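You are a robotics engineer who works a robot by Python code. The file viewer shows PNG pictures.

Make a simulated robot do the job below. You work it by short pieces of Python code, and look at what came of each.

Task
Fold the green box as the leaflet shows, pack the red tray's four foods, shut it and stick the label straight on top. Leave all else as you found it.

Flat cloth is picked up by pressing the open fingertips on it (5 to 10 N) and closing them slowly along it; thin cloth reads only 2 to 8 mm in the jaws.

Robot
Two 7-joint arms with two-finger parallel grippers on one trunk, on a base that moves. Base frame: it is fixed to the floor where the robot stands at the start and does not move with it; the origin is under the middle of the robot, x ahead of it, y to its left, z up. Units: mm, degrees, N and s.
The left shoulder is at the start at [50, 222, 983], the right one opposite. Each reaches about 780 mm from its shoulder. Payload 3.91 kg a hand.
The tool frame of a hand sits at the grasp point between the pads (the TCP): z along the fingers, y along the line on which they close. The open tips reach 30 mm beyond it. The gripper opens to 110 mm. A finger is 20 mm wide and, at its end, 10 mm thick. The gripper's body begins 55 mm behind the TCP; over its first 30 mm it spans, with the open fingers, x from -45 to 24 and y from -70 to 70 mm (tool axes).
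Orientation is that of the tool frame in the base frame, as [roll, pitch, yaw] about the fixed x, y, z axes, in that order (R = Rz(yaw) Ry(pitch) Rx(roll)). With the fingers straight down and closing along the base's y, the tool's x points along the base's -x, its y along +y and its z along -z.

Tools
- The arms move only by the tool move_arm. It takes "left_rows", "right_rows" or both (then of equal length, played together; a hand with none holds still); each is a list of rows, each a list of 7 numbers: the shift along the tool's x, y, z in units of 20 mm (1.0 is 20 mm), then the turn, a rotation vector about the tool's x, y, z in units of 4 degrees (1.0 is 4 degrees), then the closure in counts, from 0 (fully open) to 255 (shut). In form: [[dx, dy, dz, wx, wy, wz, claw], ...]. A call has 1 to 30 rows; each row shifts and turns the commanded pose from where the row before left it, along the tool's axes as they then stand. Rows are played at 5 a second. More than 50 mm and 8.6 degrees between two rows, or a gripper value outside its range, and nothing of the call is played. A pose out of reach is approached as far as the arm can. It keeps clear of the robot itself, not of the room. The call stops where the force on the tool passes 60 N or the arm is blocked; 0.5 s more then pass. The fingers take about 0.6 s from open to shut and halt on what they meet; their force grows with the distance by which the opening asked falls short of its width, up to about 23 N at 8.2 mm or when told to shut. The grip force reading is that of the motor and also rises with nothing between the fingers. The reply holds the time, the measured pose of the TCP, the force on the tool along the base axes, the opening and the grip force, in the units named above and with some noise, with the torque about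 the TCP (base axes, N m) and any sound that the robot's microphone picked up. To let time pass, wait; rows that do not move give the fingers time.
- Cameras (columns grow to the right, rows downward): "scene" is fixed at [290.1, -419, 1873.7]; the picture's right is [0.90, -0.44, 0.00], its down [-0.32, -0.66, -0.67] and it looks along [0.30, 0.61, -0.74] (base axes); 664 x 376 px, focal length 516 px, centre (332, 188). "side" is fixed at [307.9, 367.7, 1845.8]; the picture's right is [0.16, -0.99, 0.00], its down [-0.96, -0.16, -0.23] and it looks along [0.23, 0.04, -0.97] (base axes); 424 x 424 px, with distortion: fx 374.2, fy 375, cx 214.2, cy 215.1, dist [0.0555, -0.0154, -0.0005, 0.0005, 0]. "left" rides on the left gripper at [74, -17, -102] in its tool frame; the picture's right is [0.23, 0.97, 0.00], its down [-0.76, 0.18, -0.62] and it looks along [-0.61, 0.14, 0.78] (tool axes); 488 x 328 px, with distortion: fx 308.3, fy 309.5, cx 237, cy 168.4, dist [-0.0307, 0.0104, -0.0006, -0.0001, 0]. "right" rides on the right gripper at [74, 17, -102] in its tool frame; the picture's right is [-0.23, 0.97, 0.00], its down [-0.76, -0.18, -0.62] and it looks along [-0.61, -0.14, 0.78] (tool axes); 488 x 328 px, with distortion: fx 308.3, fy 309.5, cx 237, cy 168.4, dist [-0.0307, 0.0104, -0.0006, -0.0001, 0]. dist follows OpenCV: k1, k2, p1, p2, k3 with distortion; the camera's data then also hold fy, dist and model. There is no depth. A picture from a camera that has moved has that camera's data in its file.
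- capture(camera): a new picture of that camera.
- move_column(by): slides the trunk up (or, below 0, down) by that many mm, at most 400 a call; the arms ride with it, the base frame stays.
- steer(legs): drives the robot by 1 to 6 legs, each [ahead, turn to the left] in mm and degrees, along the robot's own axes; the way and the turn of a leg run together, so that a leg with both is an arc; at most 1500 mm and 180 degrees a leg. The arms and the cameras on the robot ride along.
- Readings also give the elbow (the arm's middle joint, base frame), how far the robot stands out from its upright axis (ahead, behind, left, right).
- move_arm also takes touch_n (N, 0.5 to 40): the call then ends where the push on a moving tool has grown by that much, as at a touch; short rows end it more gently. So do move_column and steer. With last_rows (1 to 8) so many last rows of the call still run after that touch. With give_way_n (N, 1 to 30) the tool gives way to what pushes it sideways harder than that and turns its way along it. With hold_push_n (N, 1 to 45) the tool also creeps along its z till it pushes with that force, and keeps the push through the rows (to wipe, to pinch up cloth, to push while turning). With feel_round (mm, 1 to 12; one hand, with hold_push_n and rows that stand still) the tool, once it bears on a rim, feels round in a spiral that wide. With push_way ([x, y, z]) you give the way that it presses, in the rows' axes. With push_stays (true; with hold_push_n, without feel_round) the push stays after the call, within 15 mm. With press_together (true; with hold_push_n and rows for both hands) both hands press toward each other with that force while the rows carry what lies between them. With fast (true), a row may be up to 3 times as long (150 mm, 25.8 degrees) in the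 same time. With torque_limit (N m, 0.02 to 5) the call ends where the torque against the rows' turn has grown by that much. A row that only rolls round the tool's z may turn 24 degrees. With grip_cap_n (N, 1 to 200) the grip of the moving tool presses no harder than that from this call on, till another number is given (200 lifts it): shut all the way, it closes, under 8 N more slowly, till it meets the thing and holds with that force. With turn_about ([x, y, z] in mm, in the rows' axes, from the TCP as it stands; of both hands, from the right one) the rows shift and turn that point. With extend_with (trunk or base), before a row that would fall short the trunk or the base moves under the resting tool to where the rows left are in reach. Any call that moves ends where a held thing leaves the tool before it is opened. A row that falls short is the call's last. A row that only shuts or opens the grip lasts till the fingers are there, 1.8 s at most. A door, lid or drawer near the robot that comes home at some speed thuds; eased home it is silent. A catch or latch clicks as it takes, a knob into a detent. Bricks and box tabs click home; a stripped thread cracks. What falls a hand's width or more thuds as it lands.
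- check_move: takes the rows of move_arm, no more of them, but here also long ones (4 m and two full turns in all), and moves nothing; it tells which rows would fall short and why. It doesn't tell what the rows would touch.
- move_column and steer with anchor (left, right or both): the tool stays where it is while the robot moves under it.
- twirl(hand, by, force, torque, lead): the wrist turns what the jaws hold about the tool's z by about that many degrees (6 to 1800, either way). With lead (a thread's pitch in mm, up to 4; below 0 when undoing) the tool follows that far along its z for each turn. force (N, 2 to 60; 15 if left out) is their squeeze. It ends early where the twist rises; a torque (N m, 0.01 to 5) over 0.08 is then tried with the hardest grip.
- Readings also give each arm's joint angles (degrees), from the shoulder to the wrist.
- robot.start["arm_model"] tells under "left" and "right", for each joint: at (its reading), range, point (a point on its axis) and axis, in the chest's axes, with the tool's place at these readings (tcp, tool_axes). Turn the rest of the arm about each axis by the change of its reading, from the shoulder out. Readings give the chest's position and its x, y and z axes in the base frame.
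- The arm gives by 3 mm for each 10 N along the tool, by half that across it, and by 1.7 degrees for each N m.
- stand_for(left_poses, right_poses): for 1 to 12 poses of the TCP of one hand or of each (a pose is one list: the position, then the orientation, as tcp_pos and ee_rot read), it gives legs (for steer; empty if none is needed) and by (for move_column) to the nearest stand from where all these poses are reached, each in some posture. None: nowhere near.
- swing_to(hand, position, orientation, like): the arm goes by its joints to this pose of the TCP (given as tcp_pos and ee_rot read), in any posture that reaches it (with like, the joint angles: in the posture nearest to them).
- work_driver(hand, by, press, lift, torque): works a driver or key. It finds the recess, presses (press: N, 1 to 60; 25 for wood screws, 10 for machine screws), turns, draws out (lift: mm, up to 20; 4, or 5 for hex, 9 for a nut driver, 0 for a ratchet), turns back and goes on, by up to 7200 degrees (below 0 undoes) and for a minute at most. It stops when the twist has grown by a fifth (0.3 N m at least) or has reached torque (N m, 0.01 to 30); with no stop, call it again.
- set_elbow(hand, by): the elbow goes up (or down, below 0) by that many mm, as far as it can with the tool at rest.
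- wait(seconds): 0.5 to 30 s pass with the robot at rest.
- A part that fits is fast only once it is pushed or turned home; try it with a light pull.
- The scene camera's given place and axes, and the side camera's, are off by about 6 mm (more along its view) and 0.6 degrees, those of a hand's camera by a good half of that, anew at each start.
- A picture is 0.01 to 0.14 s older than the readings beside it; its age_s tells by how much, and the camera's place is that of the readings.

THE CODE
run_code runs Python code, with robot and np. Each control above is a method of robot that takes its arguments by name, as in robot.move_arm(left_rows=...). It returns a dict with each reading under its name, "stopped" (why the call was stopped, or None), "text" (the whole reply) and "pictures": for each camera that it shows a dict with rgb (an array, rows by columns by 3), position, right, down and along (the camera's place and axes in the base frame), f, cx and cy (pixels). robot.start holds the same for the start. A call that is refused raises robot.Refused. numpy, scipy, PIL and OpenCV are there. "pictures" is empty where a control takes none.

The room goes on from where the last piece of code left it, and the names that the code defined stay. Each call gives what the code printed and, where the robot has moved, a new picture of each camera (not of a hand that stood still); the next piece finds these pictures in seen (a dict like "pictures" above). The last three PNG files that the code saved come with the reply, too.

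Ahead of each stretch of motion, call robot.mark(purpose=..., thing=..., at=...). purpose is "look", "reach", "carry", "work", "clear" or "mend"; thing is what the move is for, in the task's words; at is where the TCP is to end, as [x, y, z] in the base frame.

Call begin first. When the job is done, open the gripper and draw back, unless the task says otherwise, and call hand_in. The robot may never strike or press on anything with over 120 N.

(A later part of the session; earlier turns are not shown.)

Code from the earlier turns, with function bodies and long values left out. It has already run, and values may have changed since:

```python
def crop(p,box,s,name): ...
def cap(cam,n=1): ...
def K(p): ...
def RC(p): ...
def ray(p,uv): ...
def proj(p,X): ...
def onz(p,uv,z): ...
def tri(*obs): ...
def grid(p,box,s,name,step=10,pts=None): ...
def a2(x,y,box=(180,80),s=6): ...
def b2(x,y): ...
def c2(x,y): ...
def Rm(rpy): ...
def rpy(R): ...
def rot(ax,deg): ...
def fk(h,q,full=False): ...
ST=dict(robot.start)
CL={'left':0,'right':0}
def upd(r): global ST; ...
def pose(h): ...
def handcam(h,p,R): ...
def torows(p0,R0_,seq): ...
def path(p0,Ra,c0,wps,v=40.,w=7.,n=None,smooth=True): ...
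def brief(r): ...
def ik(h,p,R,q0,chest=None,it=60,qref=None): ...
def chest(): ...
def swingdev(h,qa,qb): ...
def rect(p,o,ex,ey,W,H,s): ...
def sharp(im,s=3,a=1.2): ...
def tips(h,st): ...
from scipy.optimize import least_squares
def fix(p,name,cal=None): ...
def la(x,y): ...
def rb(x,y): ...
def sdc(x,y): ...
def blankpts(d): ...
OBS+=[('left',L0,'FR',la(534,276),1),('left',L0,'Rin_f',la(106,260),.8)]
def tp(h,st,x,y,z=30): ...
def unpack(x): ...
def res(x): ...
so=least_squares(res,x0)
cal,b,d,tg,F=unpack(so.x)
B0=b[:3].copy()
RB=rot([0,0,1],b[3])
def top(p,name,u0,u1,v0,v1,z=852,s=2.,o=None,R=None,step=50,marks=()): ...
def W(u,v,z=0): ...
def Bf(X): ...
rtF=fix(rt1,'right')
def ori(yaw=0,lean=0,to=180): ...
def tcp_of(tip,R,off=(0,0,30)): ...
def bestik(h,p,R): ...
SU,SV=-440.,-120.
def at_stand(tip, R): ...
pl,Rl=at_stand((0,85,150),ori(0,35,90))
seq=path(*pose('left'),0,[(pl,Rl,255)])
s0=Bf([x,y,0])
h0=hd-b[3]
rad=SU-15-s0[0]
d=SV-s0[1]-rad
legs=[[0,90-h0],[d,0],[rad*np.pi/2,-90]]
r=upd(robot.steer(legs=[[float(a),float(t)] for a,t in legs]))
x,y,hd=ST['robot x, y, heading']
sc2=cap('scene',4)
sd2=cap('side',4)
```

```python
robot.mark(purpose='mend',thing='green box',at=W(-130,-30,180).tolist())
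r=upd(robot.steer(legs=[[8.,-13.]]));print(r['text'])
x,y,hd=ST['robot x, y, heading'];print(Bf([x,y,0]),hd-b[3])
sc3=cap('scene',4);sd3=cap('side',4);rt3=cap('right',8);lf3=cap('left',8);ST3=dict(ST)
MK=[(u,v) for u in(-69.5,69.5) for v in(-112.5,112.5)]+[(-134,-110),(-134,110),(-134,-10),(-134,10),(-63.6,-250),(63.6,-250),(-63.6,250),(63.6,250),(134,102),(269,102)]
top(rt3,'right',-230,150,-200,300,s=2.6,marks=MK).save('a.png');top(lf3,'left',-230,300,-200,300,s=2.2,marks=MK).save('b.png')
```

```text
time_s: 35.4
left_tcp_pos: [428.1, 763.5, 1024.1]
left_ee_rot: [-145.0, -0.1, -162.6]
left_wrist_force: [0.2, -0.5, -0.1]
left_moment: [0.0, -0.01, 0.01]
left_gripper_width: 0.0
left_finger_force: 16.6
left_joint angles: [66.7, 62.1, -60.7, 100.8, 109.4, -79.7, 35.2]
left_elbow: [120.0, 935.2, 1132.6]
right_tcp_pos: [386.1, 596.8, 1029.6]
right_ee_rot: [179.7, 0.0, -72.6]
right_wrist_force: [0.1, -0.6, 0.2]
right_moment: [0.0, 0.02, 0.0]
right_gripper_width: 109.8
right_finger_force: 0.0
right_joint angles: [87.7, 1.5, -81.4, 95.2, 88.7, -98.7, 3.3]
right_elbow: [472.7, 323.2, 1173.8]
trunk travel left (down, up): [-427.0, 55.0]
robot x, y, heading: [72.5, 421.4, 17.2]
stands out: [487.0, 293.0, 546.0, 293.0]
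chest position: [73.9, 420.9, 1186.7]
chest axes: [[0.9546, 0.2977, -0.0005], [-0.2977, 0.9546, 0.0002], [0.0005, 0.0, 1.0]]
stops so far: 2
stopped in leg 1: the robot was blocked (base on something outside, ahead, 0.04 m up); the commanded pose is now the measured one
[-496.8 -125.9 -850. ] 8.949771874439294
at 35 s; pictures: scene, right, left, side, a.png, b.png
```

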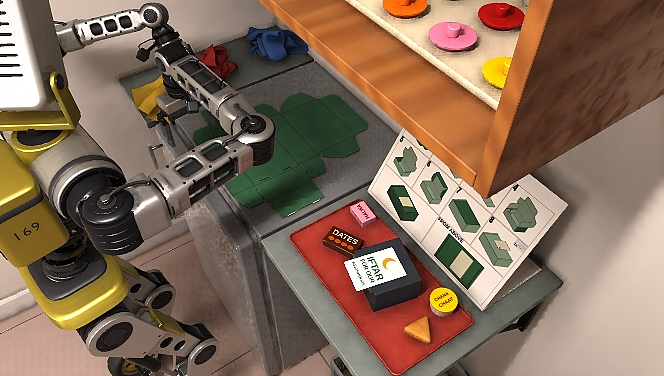

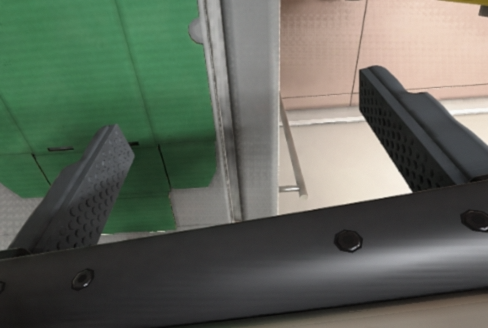

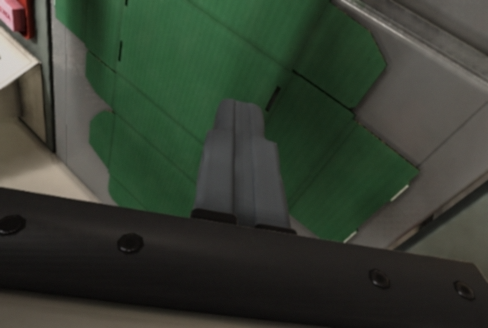

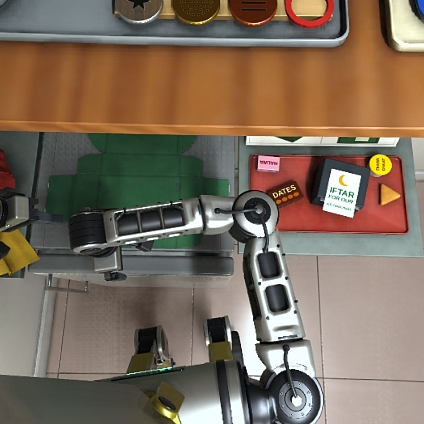

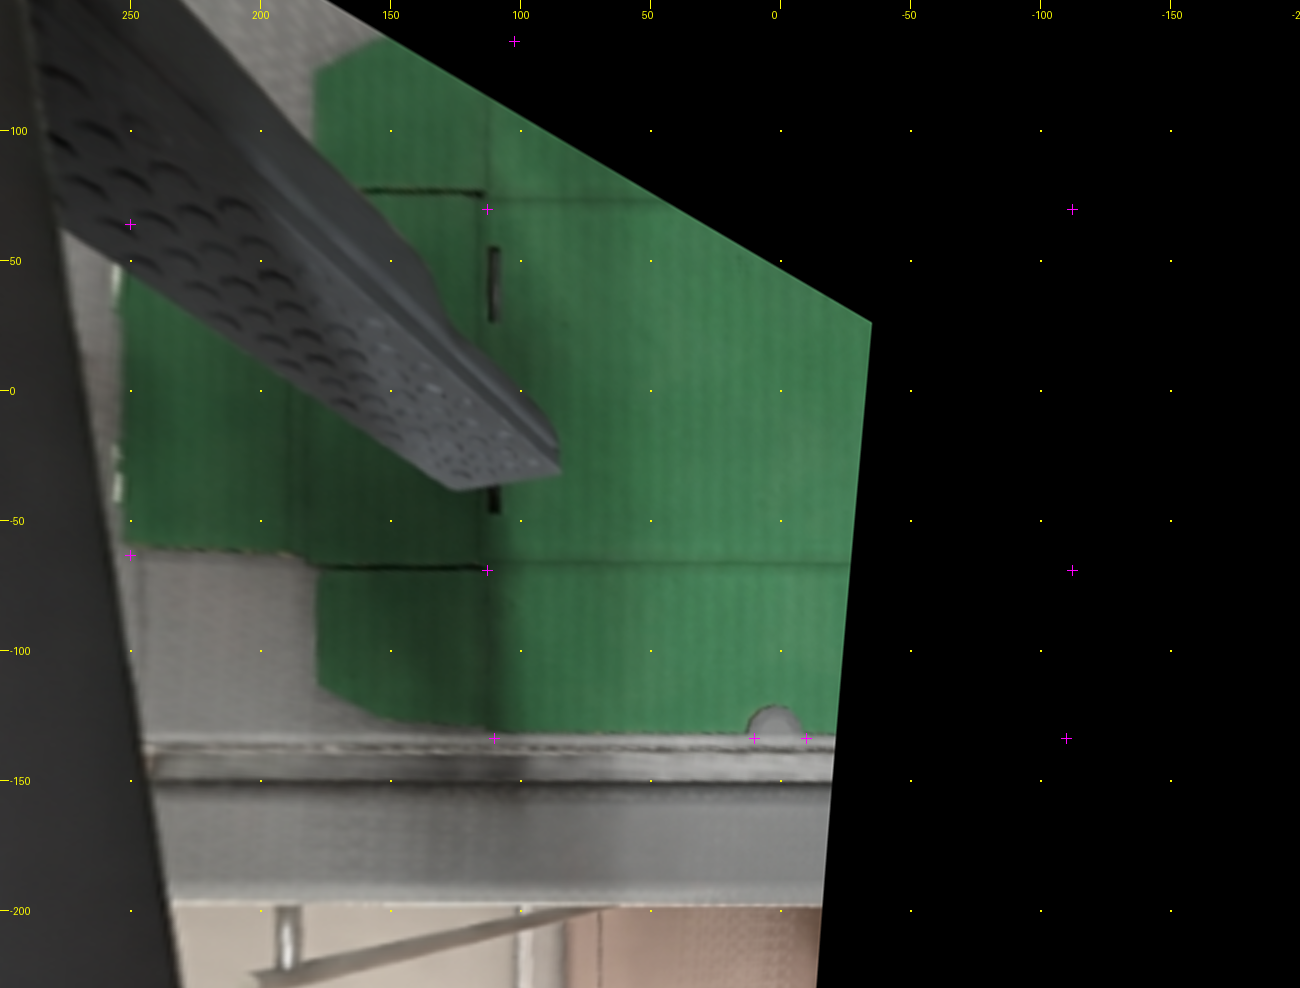

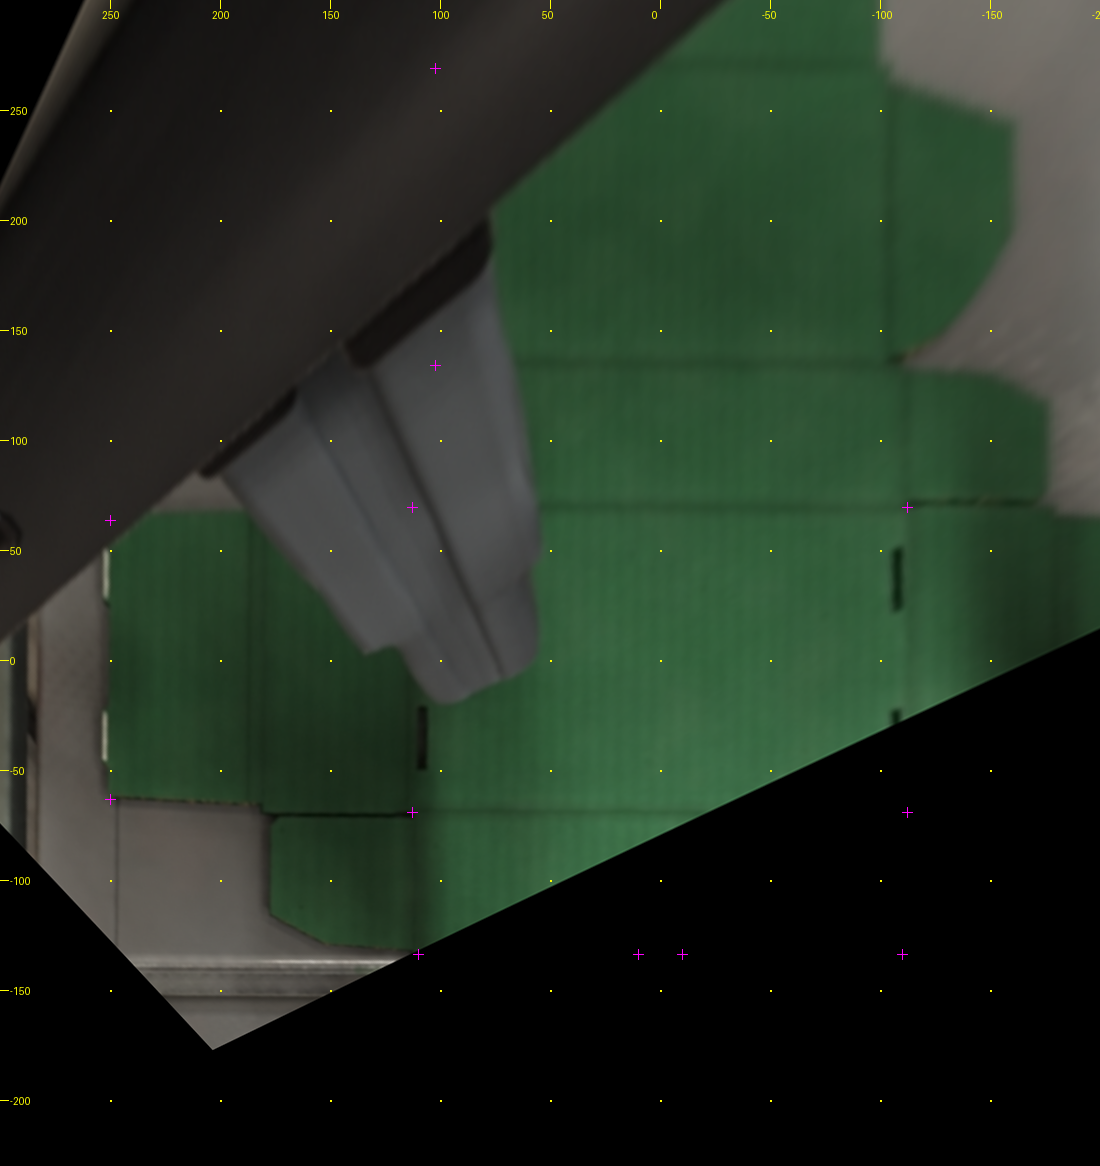

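```python
def cap(cam,n=1):
    ps=[robot.capture(camera=cam)['pictures'][cam] for i in range(n)]
    p=dict(ps[-1]);p['rgb']=np.clip(np.mean([a['rgb'] for a in ps],0),0,255).astype(np.uint8)
    for k in('position','right','down','along'): p[k]=np.mean([a[k] for a in ps],0)
    return p
def bpose(h):
    p,R=pose(h);return Bf(p),RB.T@R
def cmdpose(h):
    p,R=bpose(h);F=RB.T@np.array(ST[h+'_wrist_force'])
    if np.linalg.norm(F)>2.5:
        f=R.T@F;p=p-R@(f*[.15,.15,.3])
    return p,R
def tip(h,off=(0,0,30)):
    p,R=bpose(h);return p+R@np.array(off,float)
def state(r=None):
    if r is not None:
        ex=[l for l in r['text'].split('\n') if not l.startswith(('left_','right_','chest','stands','robot x','trunk travel','time_s','stops so'))]
        print('t=%s'%r.get('time_s'),' | '.join(ex))
    for h in('left','right'):
        p,R=bpose(h)
        print(' %s tip=%s z=%s y=%s F=%s w=%s g=%s q=%s'%(h,tip(h).round(1),np.round(R[:,2],2).tolist(),np.round(R[:,1],2).tolist(),(RB.T@ST[h+'_wrist_force']).round(1),ST[h+'_gripper_width'],ST[h+'_finger_force'],np.round(ST[h+'_joint angles']).astype(int).tolist()))
def T(tp_,R,c=None,v=None,off=(0,0,30)):
    w=(tcp_of(tp_,R,off),R,c);return w if v is None else w+(v,)
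def plan(left=None,right=None,v=40.,w=7.,smooth=True):
    J={h:x for h,x in(('left',left),('right',right)) if x}
    n=max(len(path(*cmdpose(h),CL[h],x,v,w,smooth=smooth)) for h,x in J.items())
    while True:
        seqs={h:path(*cmdpose(h),CL[h],x,v,w,n=n,smooth=smooth) for h,x in J.items()}
        m=max(len(s) for s in seqs.values())
        if all(len(s)==m for s in seqs.values()): return seqs
        n=m
def chk(seqs):
    return robot.check_move(**{h+'_rows':torows(*cmdpose(h),s)[:30] for h,s in seqs.items()})['text']
def play(seqs,check=True,**kw):
    if check:
        t=chk(seqs)
        if 'every row' not in t: raise RuntimeError(t)
    rows={h:torows(*cmdpose(h),s) for h,s in seqs.items()};n=len(next(iter(rows.values())))
    for i in range(0,n,30):
        r=upd(robot.move_arm(**{h+'_rows':x[i:i+30] for h,x in rows.items()},**kw))
        if r['stopped']: break
    for h,s in seqs.items():
        CL[h]=s[-1][2]
    return r
def go(left=None,right=None,v=40.,w=7.,smooth=True,check=True,**kw):
    return play(plan(left,right,v,w,smooth),check,**kw)
def mark(purpose,thing,at): robot.mark(purpose=purpose,thing=thing,at=W(*at[:3]).round().tolist())
RLh=ori(0,30,90)
RRf=ori(90,2,180)
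OUT=(0,55,30)   # with yaw 90 tool +y points to -u
print(RRf[:,1])
mark('reach','green box',tcp_of((10,62,4),RLh))
r=go(left=[T((10,68,60),RLh),T((10,62,14),RLh,v=25)],right=[T((-139,-45,45),RRf,off=OUT)]);state(r)
r=go(left=[T((10,62,-4),RLh)],v=2,touch_n=3);state(r)
```

```text
[-1.  0. -0.]
t=37.5 left joints allow a turn about the tool's z of: [190.0, -150.0] | right joints allow a turn about the tool's z of: [180.0, -170.0]
 left tip=[ 8.8 62.5 15.8] z=[-0.0, -0.5, -0.87] y=[0.0, 0.87, -0.5] F=[-0.2  0.7  0.3] w=0.0 g=16.4 q=[65, 30, -71, 66, 96, -76, 19]
 right tip=[-86.2 -44.8  45.3] z=[0.03, 0.0, -1.0] y=[-1.0, -0.0, -0.03] F=[0.2 0.9 0.1] w=109.8 g=0.0 q=[78, 12, -89, 91, 76, -89, -1]
t=39.3 left joints allow a turn about the tool's z of: [190.0, -150.0] | stopped in row 7 (left hand): the force on the tool changed by as much as was asked; the commanded pose now lies on the row's line, as far along as the tool got
 left tip=[ 9.7 62.1  6.8] z=[-0.0, -0.5, -0.87] y=[0.0, 0.87, -0.5] F=[0.2 1.3 1.1] w=0.0 g=16.1 q=[64, 30, -71, 65, 96, -75, 18]
 right tip=[-86.3 -44.7  45.7] z=[0.03, 0.0, -1.0] y=[-1.0, -0.0, -0.03] F=[-0.9  0.2  0.4] w=109.8 g=0.0 q=[78, 12, -89, 91, 76, -89, -1]
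at 39 s; pictures: scene, right, left, side
```

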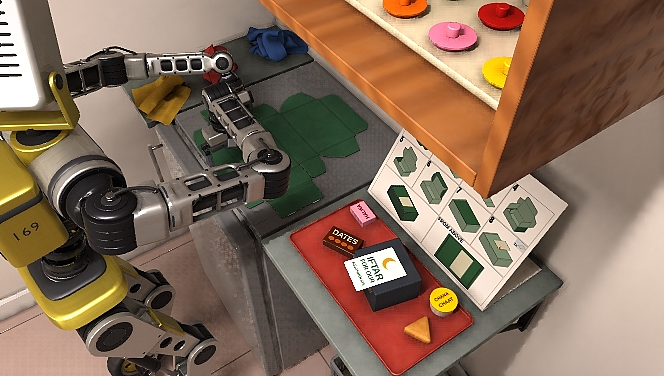

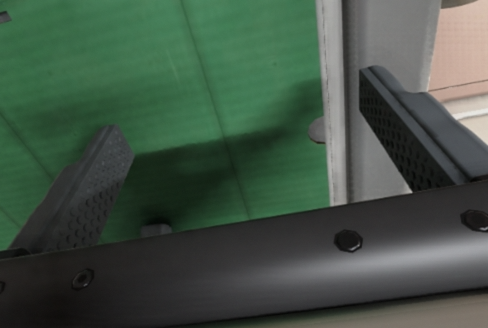

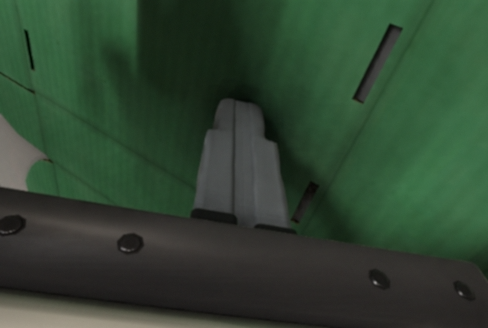

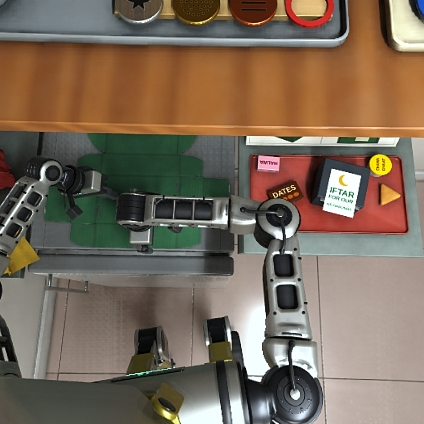

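```python
def hold(h,n=12,rows=4):
    p,R=bpose(h)
    r=upd(robot.move_arm(**{h+'_rows':[[0,0,0,0,0,0,CL[h]]]*rows},hold_push_n=n,push_way=(R.T@[0,0,-1.]).tolist(),push_stays=True));return r
mark('work','green box',bpose('left')[0])
r=hold('left');state(r)
rt4=cap('right',10);lf4=cap('left',10);ST4=dict(ST)
top(rt4,'right',-210,60,-110,110,s=5,marks=MK,step=20).save('a.png');top(lf4,'left',-80,200,-150,160,s=4,marks=MK,step=20).save('b.png')
```

```text
t=40.2 left joints allow a turn about the tool's z of: [190.0, -150.0]
 left tip=[10.3 62.   6.9] z=[0.01, -0.5, -0.86] y=[-0.0, 0.86, -0.5] F=[-3.6  0.8 11.4] w=0.0 g=16.4 q=[64, 30, -70, 65, 96, -75, 18]
 right tip=[-87.1 -45.2  47.1] z=[0.03, 0.0, -1.0] y=[-1.0, -0.0, -0.03] F=[-0.7 -0.5 -0.7] w=109.8 g=0.0 q=[78, 12, -89, 91, 76, -89, -1]
at 40 s; pictures: scene, side, a.png, b.png
```

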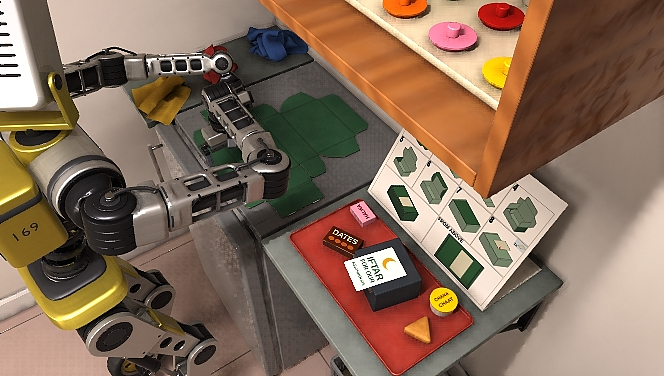

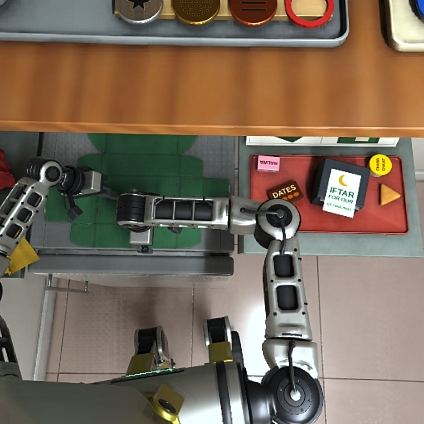

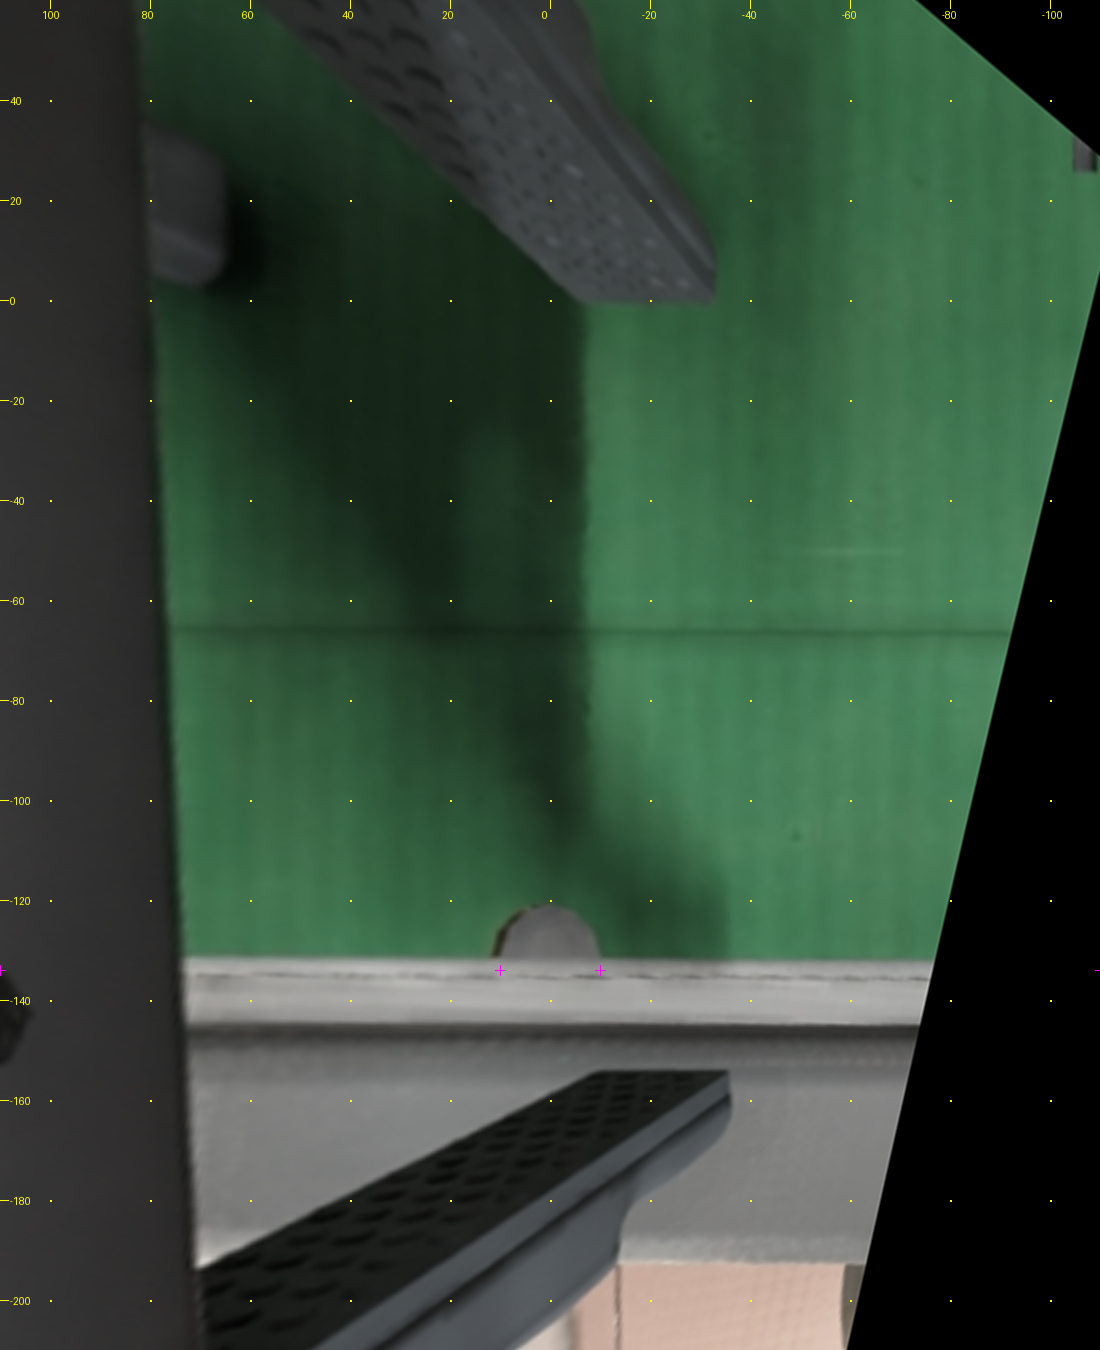

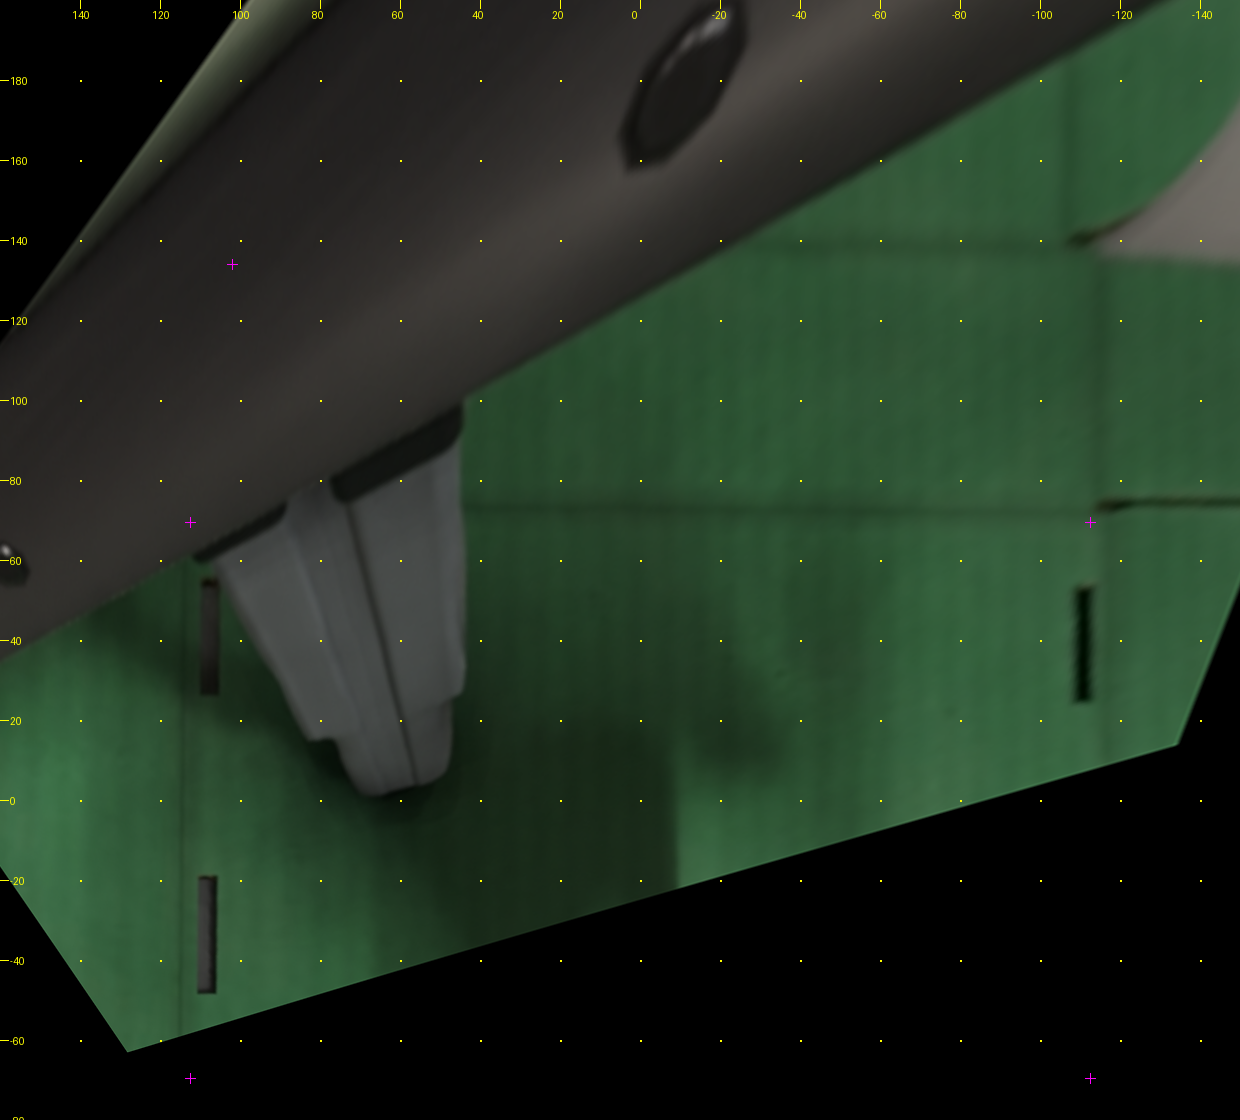

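```python
def unrect(p,name,x,y,u1,v1,s,z=852):
    return proj(fix(p,name),np.r_[B0[:2],z]+RB@[u1-y/s,v1-x/s,0])
NEW=[]
for k,xy in {'FL':(480,563),'BL':(478,201),'Lin_f':(123,545),'notch':(775,734),'sLB':(493.5,284)}.items(): NEW.append(('right',rt3,k,unrect(rt3,'right',*xy,150,300,2.6),1.))
for k,xy in {'FL':(409,812),'Lin_f':(109,797),'BR':(910,508),'sLF':(422.5,738),'sRB':(897.5,579),'lidR':(906,362)}.items(): NEW.append(('left',lf3,k,unrect(lf3,'left',*xy,300,300,2.2),1.))
for k,xy in {'notch':(546,959)}.items(): NEW.append(('right',rt4,k,unrect(rt4,'right',*xy,60,110,5),1.))
for k,xy in {'sLF':(207,935),'sLB':(210,637),'sRB':(1084,645),'BR':(1104,513)}.items(): NEW.append(('left',lf4,k,unrect(lf4,'left',*xy,200,160,4),1.))
OBS+=NEW
_bp=blankpts
def blankpts(d):
    o=_bp(d);D,W_,H=d[:3]
    o.update(notch=(-D/2-H,0),sLF=(-37,W_/2-5.7),sLB=(37,W_/2-5.7),sRB=(37,-W_/2+5.7));return o
so=least_squares(res,so.x);cal,b2_,d,tg,F=unpack(so.x)
sig=np.sqrt(np.diag(np.linalg.inv(so.jac.T@so.jac)))
np.set_printoptions(precision=2)
print(so.cost,len(so.fun),np.abs(so.fun).max());print(cal);print(b2_,sig[24:28],Bf(b2_[:3]));print(d,tg)
bp=blankpts(d)
for n,p,k,uv,s in NEW: print(n,k,(proj(fix(p,n,cal),b2_[:3]+rot([0,0,1],b2_[3])@[*bp[k],0])-uv).round(1),end='; ')
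np.set_printoptions(precision=1)
```

```text
33.85960374744434 190 2.585410892633746
{'scene': array([-0.53,  4.09, -3.16,  0.71,  0.39, -0.03]), 'side': array([  8.12,  -1.26, -13.14,   0.15,   0.23,  -0.1 ]), 'left': array([ 1.34, -0.34,  1.27,  0.56,  0.38,  0.  ]), 'right': array([ 2.16,  0.57,  5.01,  0.34,  0.63, -0.47])}
[548.02 617.75 853.23   8.  ] [0.47 0.44 0.77 0.11] [1.98 0.2  3.23]
[139.89 226.84  64.34 136.75 127.87  62.3 ] [ 9.76 56.44 29.55]
right FL [ 0.5 -0. ]; right BL [-1.1 -0.6]; right Lin_f [0.8 0.1]; right notch [-0.5 -0.4]; right sLB [ 0.1 -0.5]; left FL [-1.   0.5]; left Lin_f [-0.6  1.3]; left BR [-0.5  0.1]; left sLF [-0.4 -0. ]; left sRB [-0.5 -0.2]; left lidR [-0.2 -1.2]; right notch [1.  0.8]; left sLF [ 0.3 -1.1]; left sLB [ 0.4 -0. ]; left sRB [1.  0.7]; left BR [0.5 0.4];
at 40 s; pictures: none, as the robot has not moved
```

```python
CAL=cal;B0=b2_[:3].copy();BY=b2_[3];RB=rot([0,0,1],BY);ZT=851.
B00=B0.copy();RB0=RB.copy()
def top(p,name,u0,u1,v0,v1,z=853,s=2.,step=50,marks=(),_t=top): return _t(p,name,u0,u1,v0,v1,z=z,s=s,step=step,marks=marks)
def slide(h,d,n=12,v=12,**kw):
    p,R=bpose(h);d=np.array(d,float);N=int(np.ceil(np.linalg.norm(d)/v))
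    rows=[[*map(float,R.T@d/N/20),0,0,0,CL[h]]]*N+[[0,0,0,0,0,0,CL[h]]]
    return upd(robot.move_arm(**{h+'_rows':rows},hold_push_n=n,push_way=(R.T@[0,0,-1.]).tolist(),push_stays=True,**kw))
state()
mark('carry','green box',bpose('left')[0]+[-45,0,0])
r=slide('left',(-45,0,0),n=10,v=9);state(r)
MK=[(u,v) for u in(-70,70) for v in(-113.4,113.4)]+[(-134.3,-110),(-134.3,110),(-134.3,0),(-64,-250),(64,-250),(-64,250),(64,250),(134.3,102),(269,102),(-37,107.7),(37,107.7),(37,-107.7),(-37,-107.7)]
rt4=cap('right',6);lf4=cap('left',6)
M2=[(u-45,v) for u,v in MK]
top(rt4,'right',-210,60,-120,110,s=4,marks=M2,step=20).save('a.png');top(lf4,'left',-120,160,-150,160,s=4,marks=M2,step=20).save('b.png')
```

```text
left tip=[ 8.1 61.9  5.9] z=[0.01, -0.5, -0.86] y=[-0.01, 0.86, -0.5] F=[-3.6  0.8 11.4] w=0.0 g=16.4 q=[64, 30, -70, 65, 96, -75, 18]
 right tip=[-88.9 -45.8  46.1] z=[0.03, 0.0, -1.0] y=[-1.0, -0.01, -0.03] F=[-0.7 -0.5 -0.7] w=109.8 g=0.0 q=[78, 12, -89, 91, 76, -89, -1]
t=41.8 left joints allow a turn about the tool's z of: [190.0, -150.0]
 left tip=[-35.6  63.    6. ] z=[0.02, -0.5, -0.86] y=[-0.0, 0.86, -0.5] F=[ 3.1 -0.1  8.2] w=0.0 g=16.6 q=[60, 38, -70, 81, 94, -72, 25]
 right tip=[-88.4 -47.   45.9] z=[0.03, 0.0, -1.0] y=[-1.0, -0.01, -0.03] F=[-0.5  0.5 -0.6] w=109.8 g=0.1 q=[78, 12, -89, 91, 76, -89, -1]
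at 42 s; pictures: scene, left, side, a.png, b.png
```

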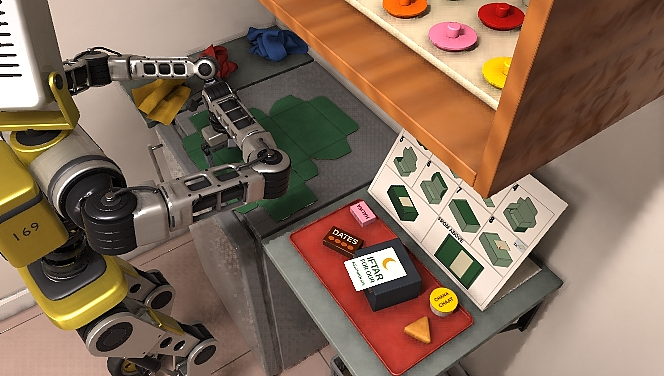

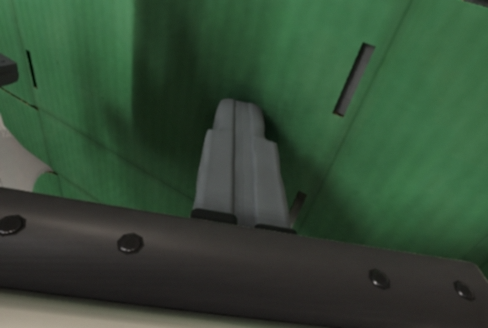

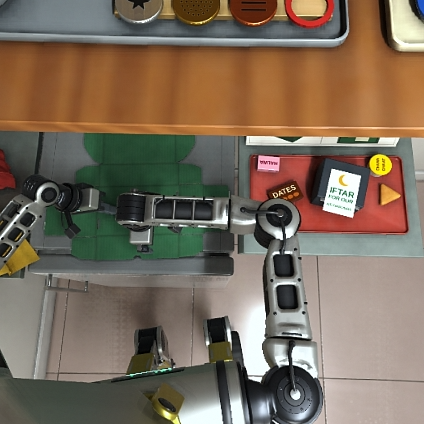

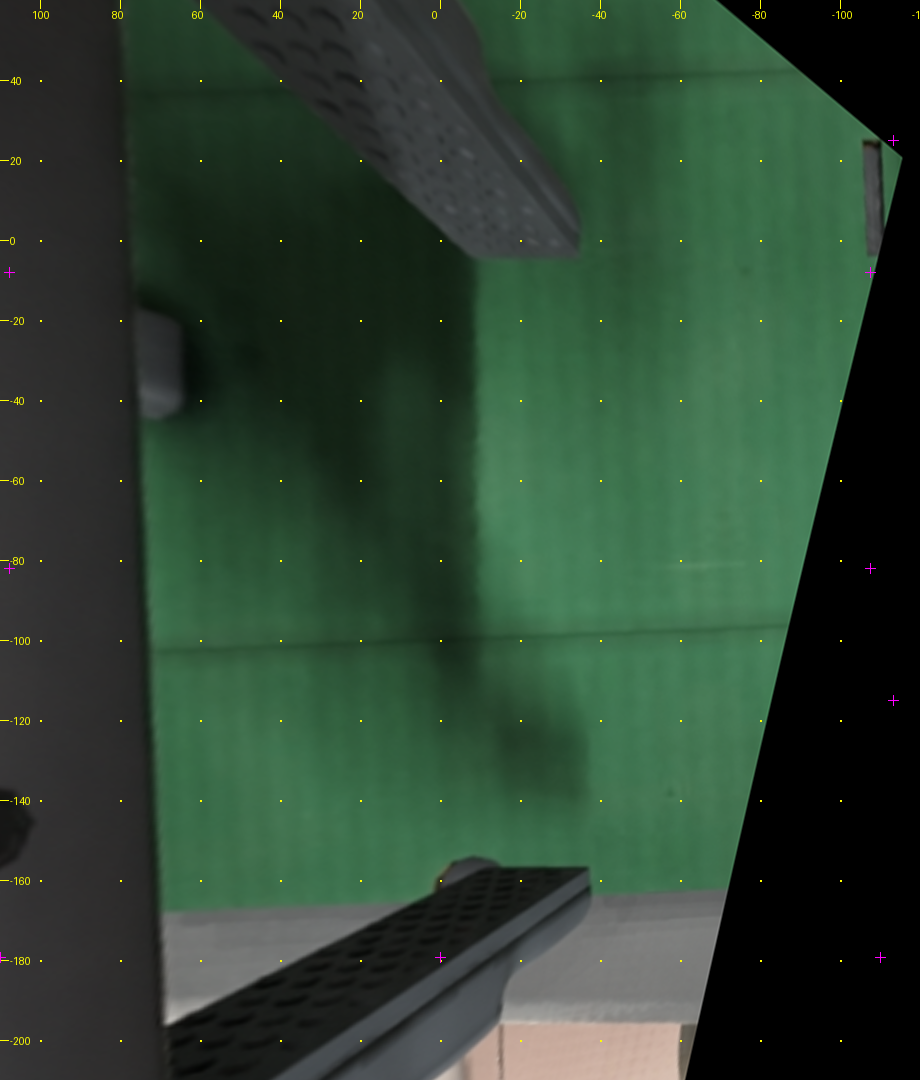

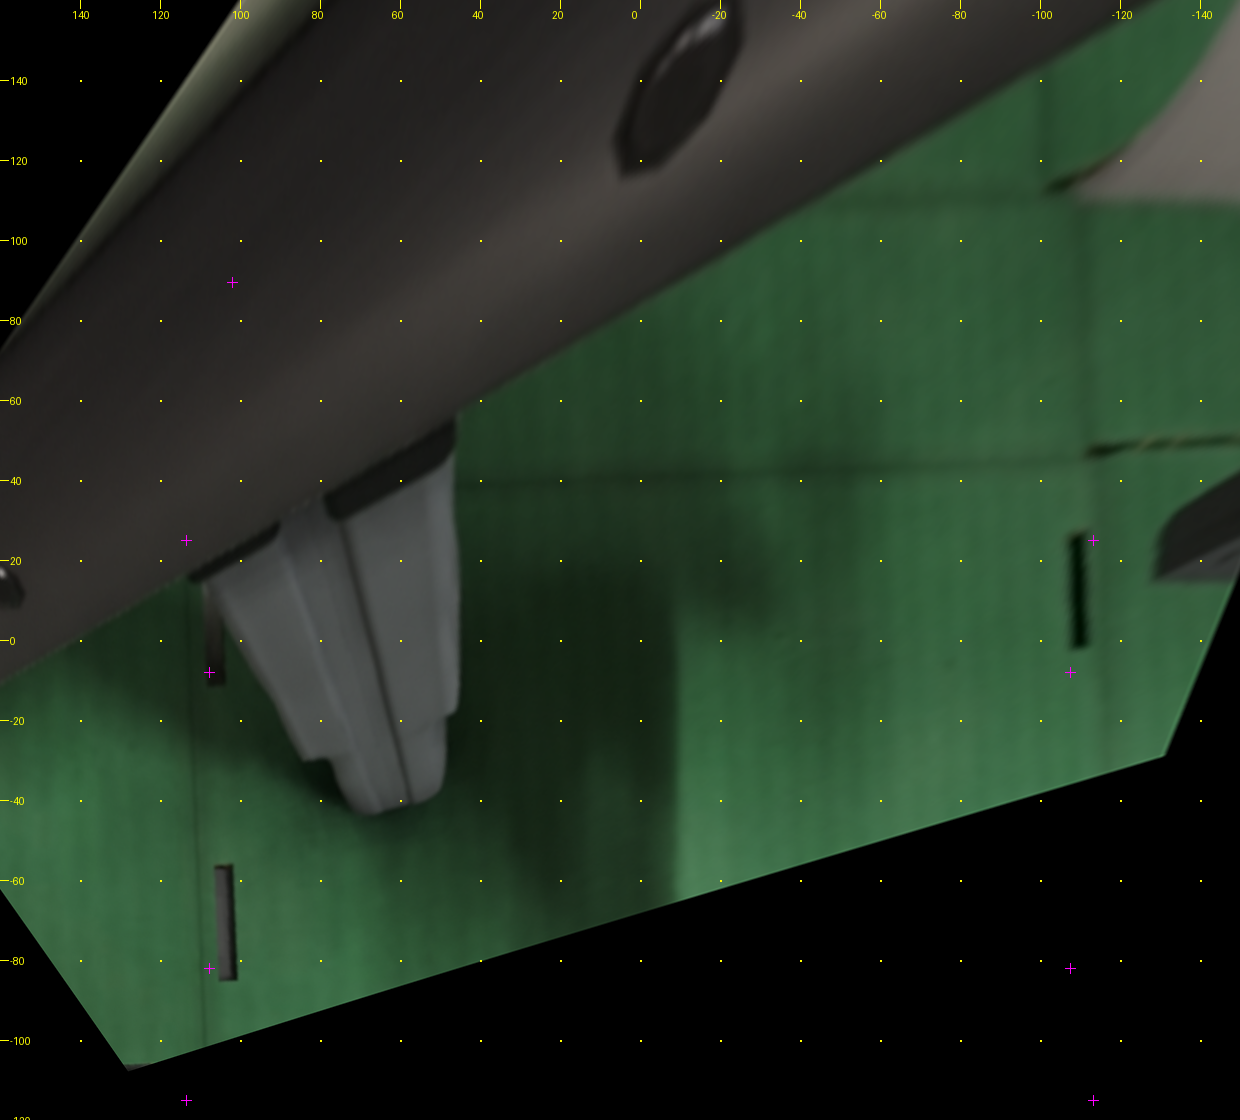

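```python
def shiftframe(du,dv,dyaw):
    global B0,RB,BY
    B0=B0+RB@[du,dv,0];BY+=dyaw;RB=rot([0,0,1],BY)
shiftframe(-30,-2.7,2.3)
RRf=ori(90,7,180)
mark('reach','green box front wall',tcp_of((-135,-45,-6),RRf,OUT))
r=go(right=[T((-143,-45,25),RRf,off=OUT),T((-140,-45,-6),RRf,off=OUT)],v=18);state(r);print(tip('right',OUT))
r=go(right=[T((-129,-45,-6),RRf,off=OUT)],v=1.5,touch_n=2.5);state(r);print(tip('right',OUT))
```

```text
t=43.1 right joints allow a turn about the tool's z of: [190.0, -180.0]
 left tip=[-3.5 66.   5.9] z=[-0.0, -0.5, -0.86] y=[0.03, 0.86, -0.5] F=[3.3 0.5 8.8] w=0.0 g=16.2 q=[60, 38, -70, 80, 94, -72, 25]
 right tip=[-84.6 -43.9   2.2] z=[0.11, 0.0, -0.99] y=[-0.99, 0.0, -0.11] F=[-0.5  0.6  1.9] w=109.8 g=0.1 q=[74, 13, -94, 98, 67, -85, 5]
[-139.2  -43.9   -4. ]
t=43.8 right joints allow a turn about the tool's z of: [190.0, -180.0] | stopped in row 1 (right hand): the force on the tool changed by as much as was asked; the commanded pose now lies on the row's line, as far along as the tool got
 left tip=[-3.5 66.   5.9] z=[-0.0, -0.5, -0.86] y=[0.03, 0.86, -0.5] F=[2.9 1.1 8.7] w=0.0 g=17.0 q=[60, 38, -70, 80, 94, -72, 25]
 right tip=[-84.7 -43.9   2.4] z=[0.12, 0.0, -0.99] y=[-0.99, 0.0, -0.12] F=[1.1 0.4 1.2] w=110.0 g=0.1 q=[74, 12, -94, 98, 67, -85, 5]
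[-139.3  -43.7   -4. ]
at 44 s; pictures: scene, right, side
```

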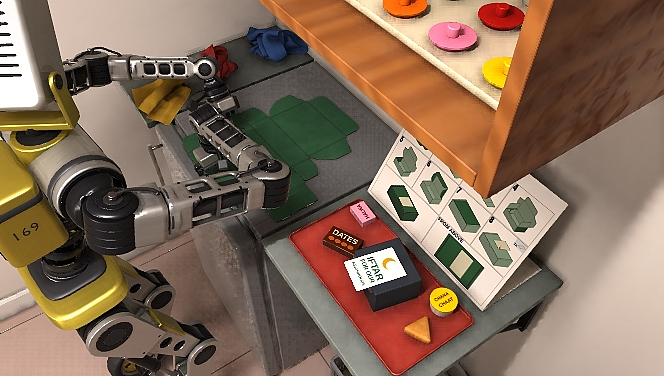

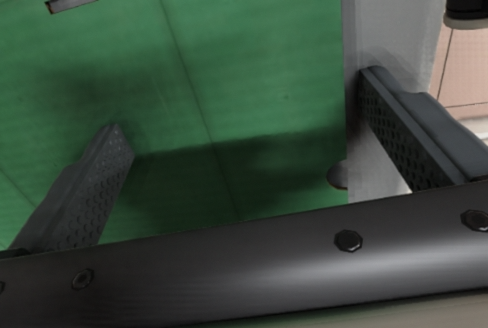

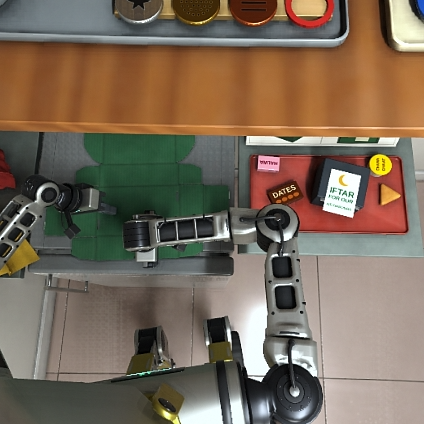

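```python
def rel(h,ds,c=None,still=0,**kw):
    """ds: list of box-frame shifts, one row each"""
    p,R=bpose(h)
    if c is not None: CL[h]=c
    rows=[[*map(float,R.T@np.array(d,float)/20),0,0,0,CL[h]] for d in ds]+[[0,0,0,0,0,0,CL[h]]]*still
    return upd(robot.move_arm(**{h+'_rows':rows},**kw))
r=rel('right',[(0,0,2.2),(1.5,0,0)]+[(1.2,0,0)]*7,touch_n=3);print(r['text']);state(r);print(tip('right',OUT))
```

```text
time_s: 46.2
left_tcp_pos: [500.9, 690.0, 882.8]
left_ee_rot: [-149.8, 0.6, -171.4]
left_wrist_force: [3.0, 1.8, 10.0]
left_still pressing with: 10
left_moment: [-0.03, -0.03, 0.02]
left_gripper_width: 0.0
left_finger_force: 16.7
left_joint angles: [60.4, 38.0, -70.1, 80.5, 94.1, -71.9, 25.3]
left_elbow: [206.8, 872.6, 1069.5]
right_tcp_pos: [446.0, 552.0, 885.8]
right_ee_rot: [-173.1, 0.0, -79.9]
right_wrist_force: [-0.5, -0.2, 0.3]
right_moment: [0.01, 0.01, -0.01]
right_gripper_width: 110.1
right_finger_force: 0.1
right_joint angles: [74.3, 12.3, -94.0, 97.1, 66.9, -85.2, 3.8]
right_elbow: [470.0, 264.9, 1104.1]
right joints allow a turn about the tool's z of: [190.0, -180.0]
trunk travel left (down, up): [-428.0, 55.0]
robot x, y, heading: [72.1, 421.3, 17.2]
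stands out: [550.0, 293.0, 462.0, 317.0]
chest position: [72.4, 420.5, 1186.8]
chest axes: [[0.9548, 0.2971, 0.0005], [-0.2971, 0.9548, 0.0001], [-0.0005, -0.0003, 1.0]]
stops so far: 2
stopped in row 9 (right hand): the force on the tool changed by as much as was asked; the commanded pose now lies on the row's line, as far along as the tool got
t=46.2 right joints allow a turn about the tool's z of: [190.0, -180.0] | stopped in row 9 (right hand): the force on the tool changed by as much as was asked; the commanded pose now lies on the row's line, as far along as the tool got
 left tip=[-3.5 65.9  5.9] z=[-0.01, -0.5, -0.86] y=[0.03, 0.86, -0.5] F=[ 3.3  1.2 10. ] w=0.0 g=16.7 q=[60, 38, -70, 80, 94, -72, 25]
 right tip=[-78.4 -45.    5. ] z=[0.12, -0.0, -0.99] y=[-0.99, 0.0, -0.12] F=[-0.5 -0.1  0.3] w=110.1 g=0.1 q=[74, 12, -94, 97, 67, -85, 4]
[-133.   -44.8   -1.6]
at 46 s; pictures: scene, right, side
```

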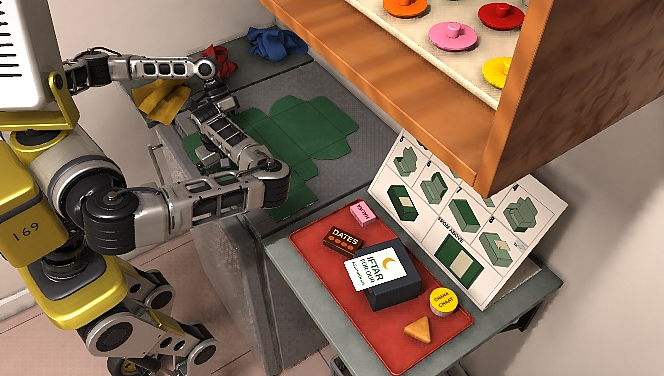

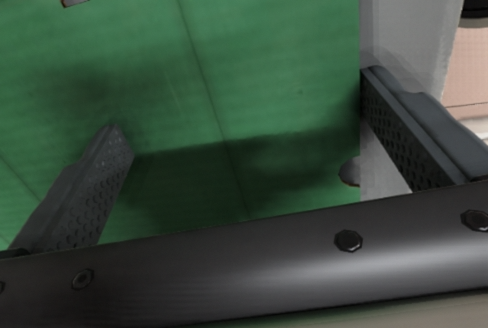

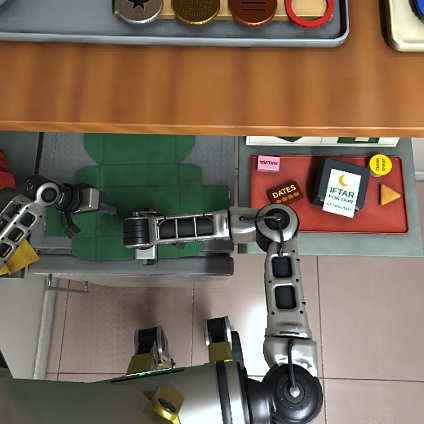

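```python
Rw=64.3
th=np.radians([0,4,10,17,24,32,40])
pts=np.c_[Rw*(1-np.cos(th)),0*th,Rw*np.sin(th)]
ds=[(1.3,0,0)]+list(np.diff(pts,axis=0))
mark('work','green box front wall',bpose('right')[0]+pts[-1])
r=rel('right',ds,still=2);state(r);print(tip('right',OUT),r['right_moment'])
```

```text
t=48.2 right joints allow a turn about the tool's z of: [190.0, -170.0]
 left tip=[-3.3 65.6  5.8] z=[-0.0, -0.5, -0.86] y=[0.03, 0.86, -0.5] F=[ 2.  -0.9 10.6] w=0.0 g=17.1 q=[60, 38, -70, 80, 94, -72, 25]
 right tip=[-61.7 -44.9  44.7] z=[0.12, -0.0, -0.99] y=[-0.99, 0.0, -0.12] F=[-1. -0.  1.] w=110.1 g=0.0 q=[78, 13, -90, 96, 71, -89, 1]
[-116.4  -44.7   38.1] [-0.01, 0.0, 0.0]
at 48 s; pictures: scene, right, side
```

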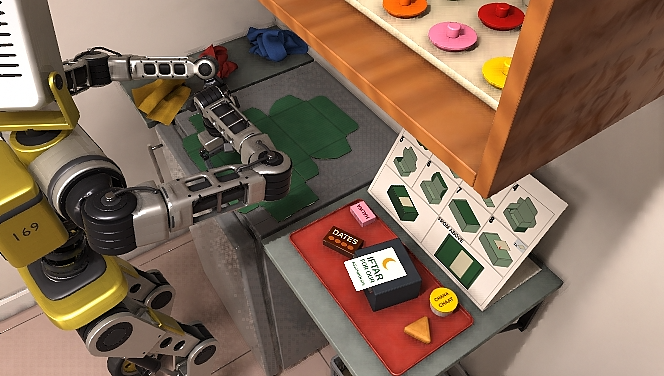

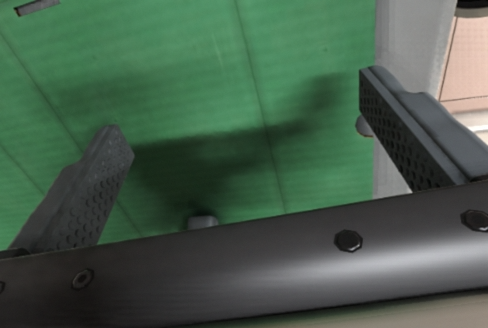

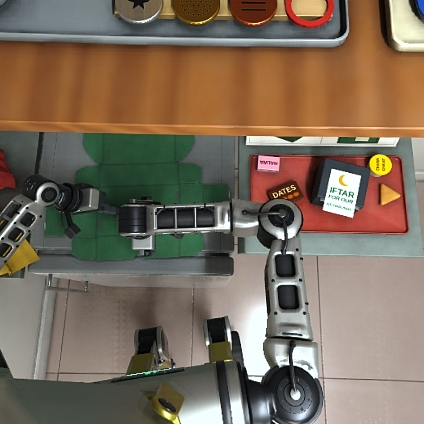

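```python
rt5=cap('right',8);lf5=cap('left',8);sc5=cap('scene',6)
top(rt5,'right',-180,90,-120,120,s=4,marks=MK,step=20).save('a.png');top(lf5,'left',-120,160,-150,160,s=3,marks=MK,step=20).save('b.png')
grid(sc5,(180,130,330,240),7,'c.png')
```

```text
at 48 s; pictures: a.png, b.png, c.png
```

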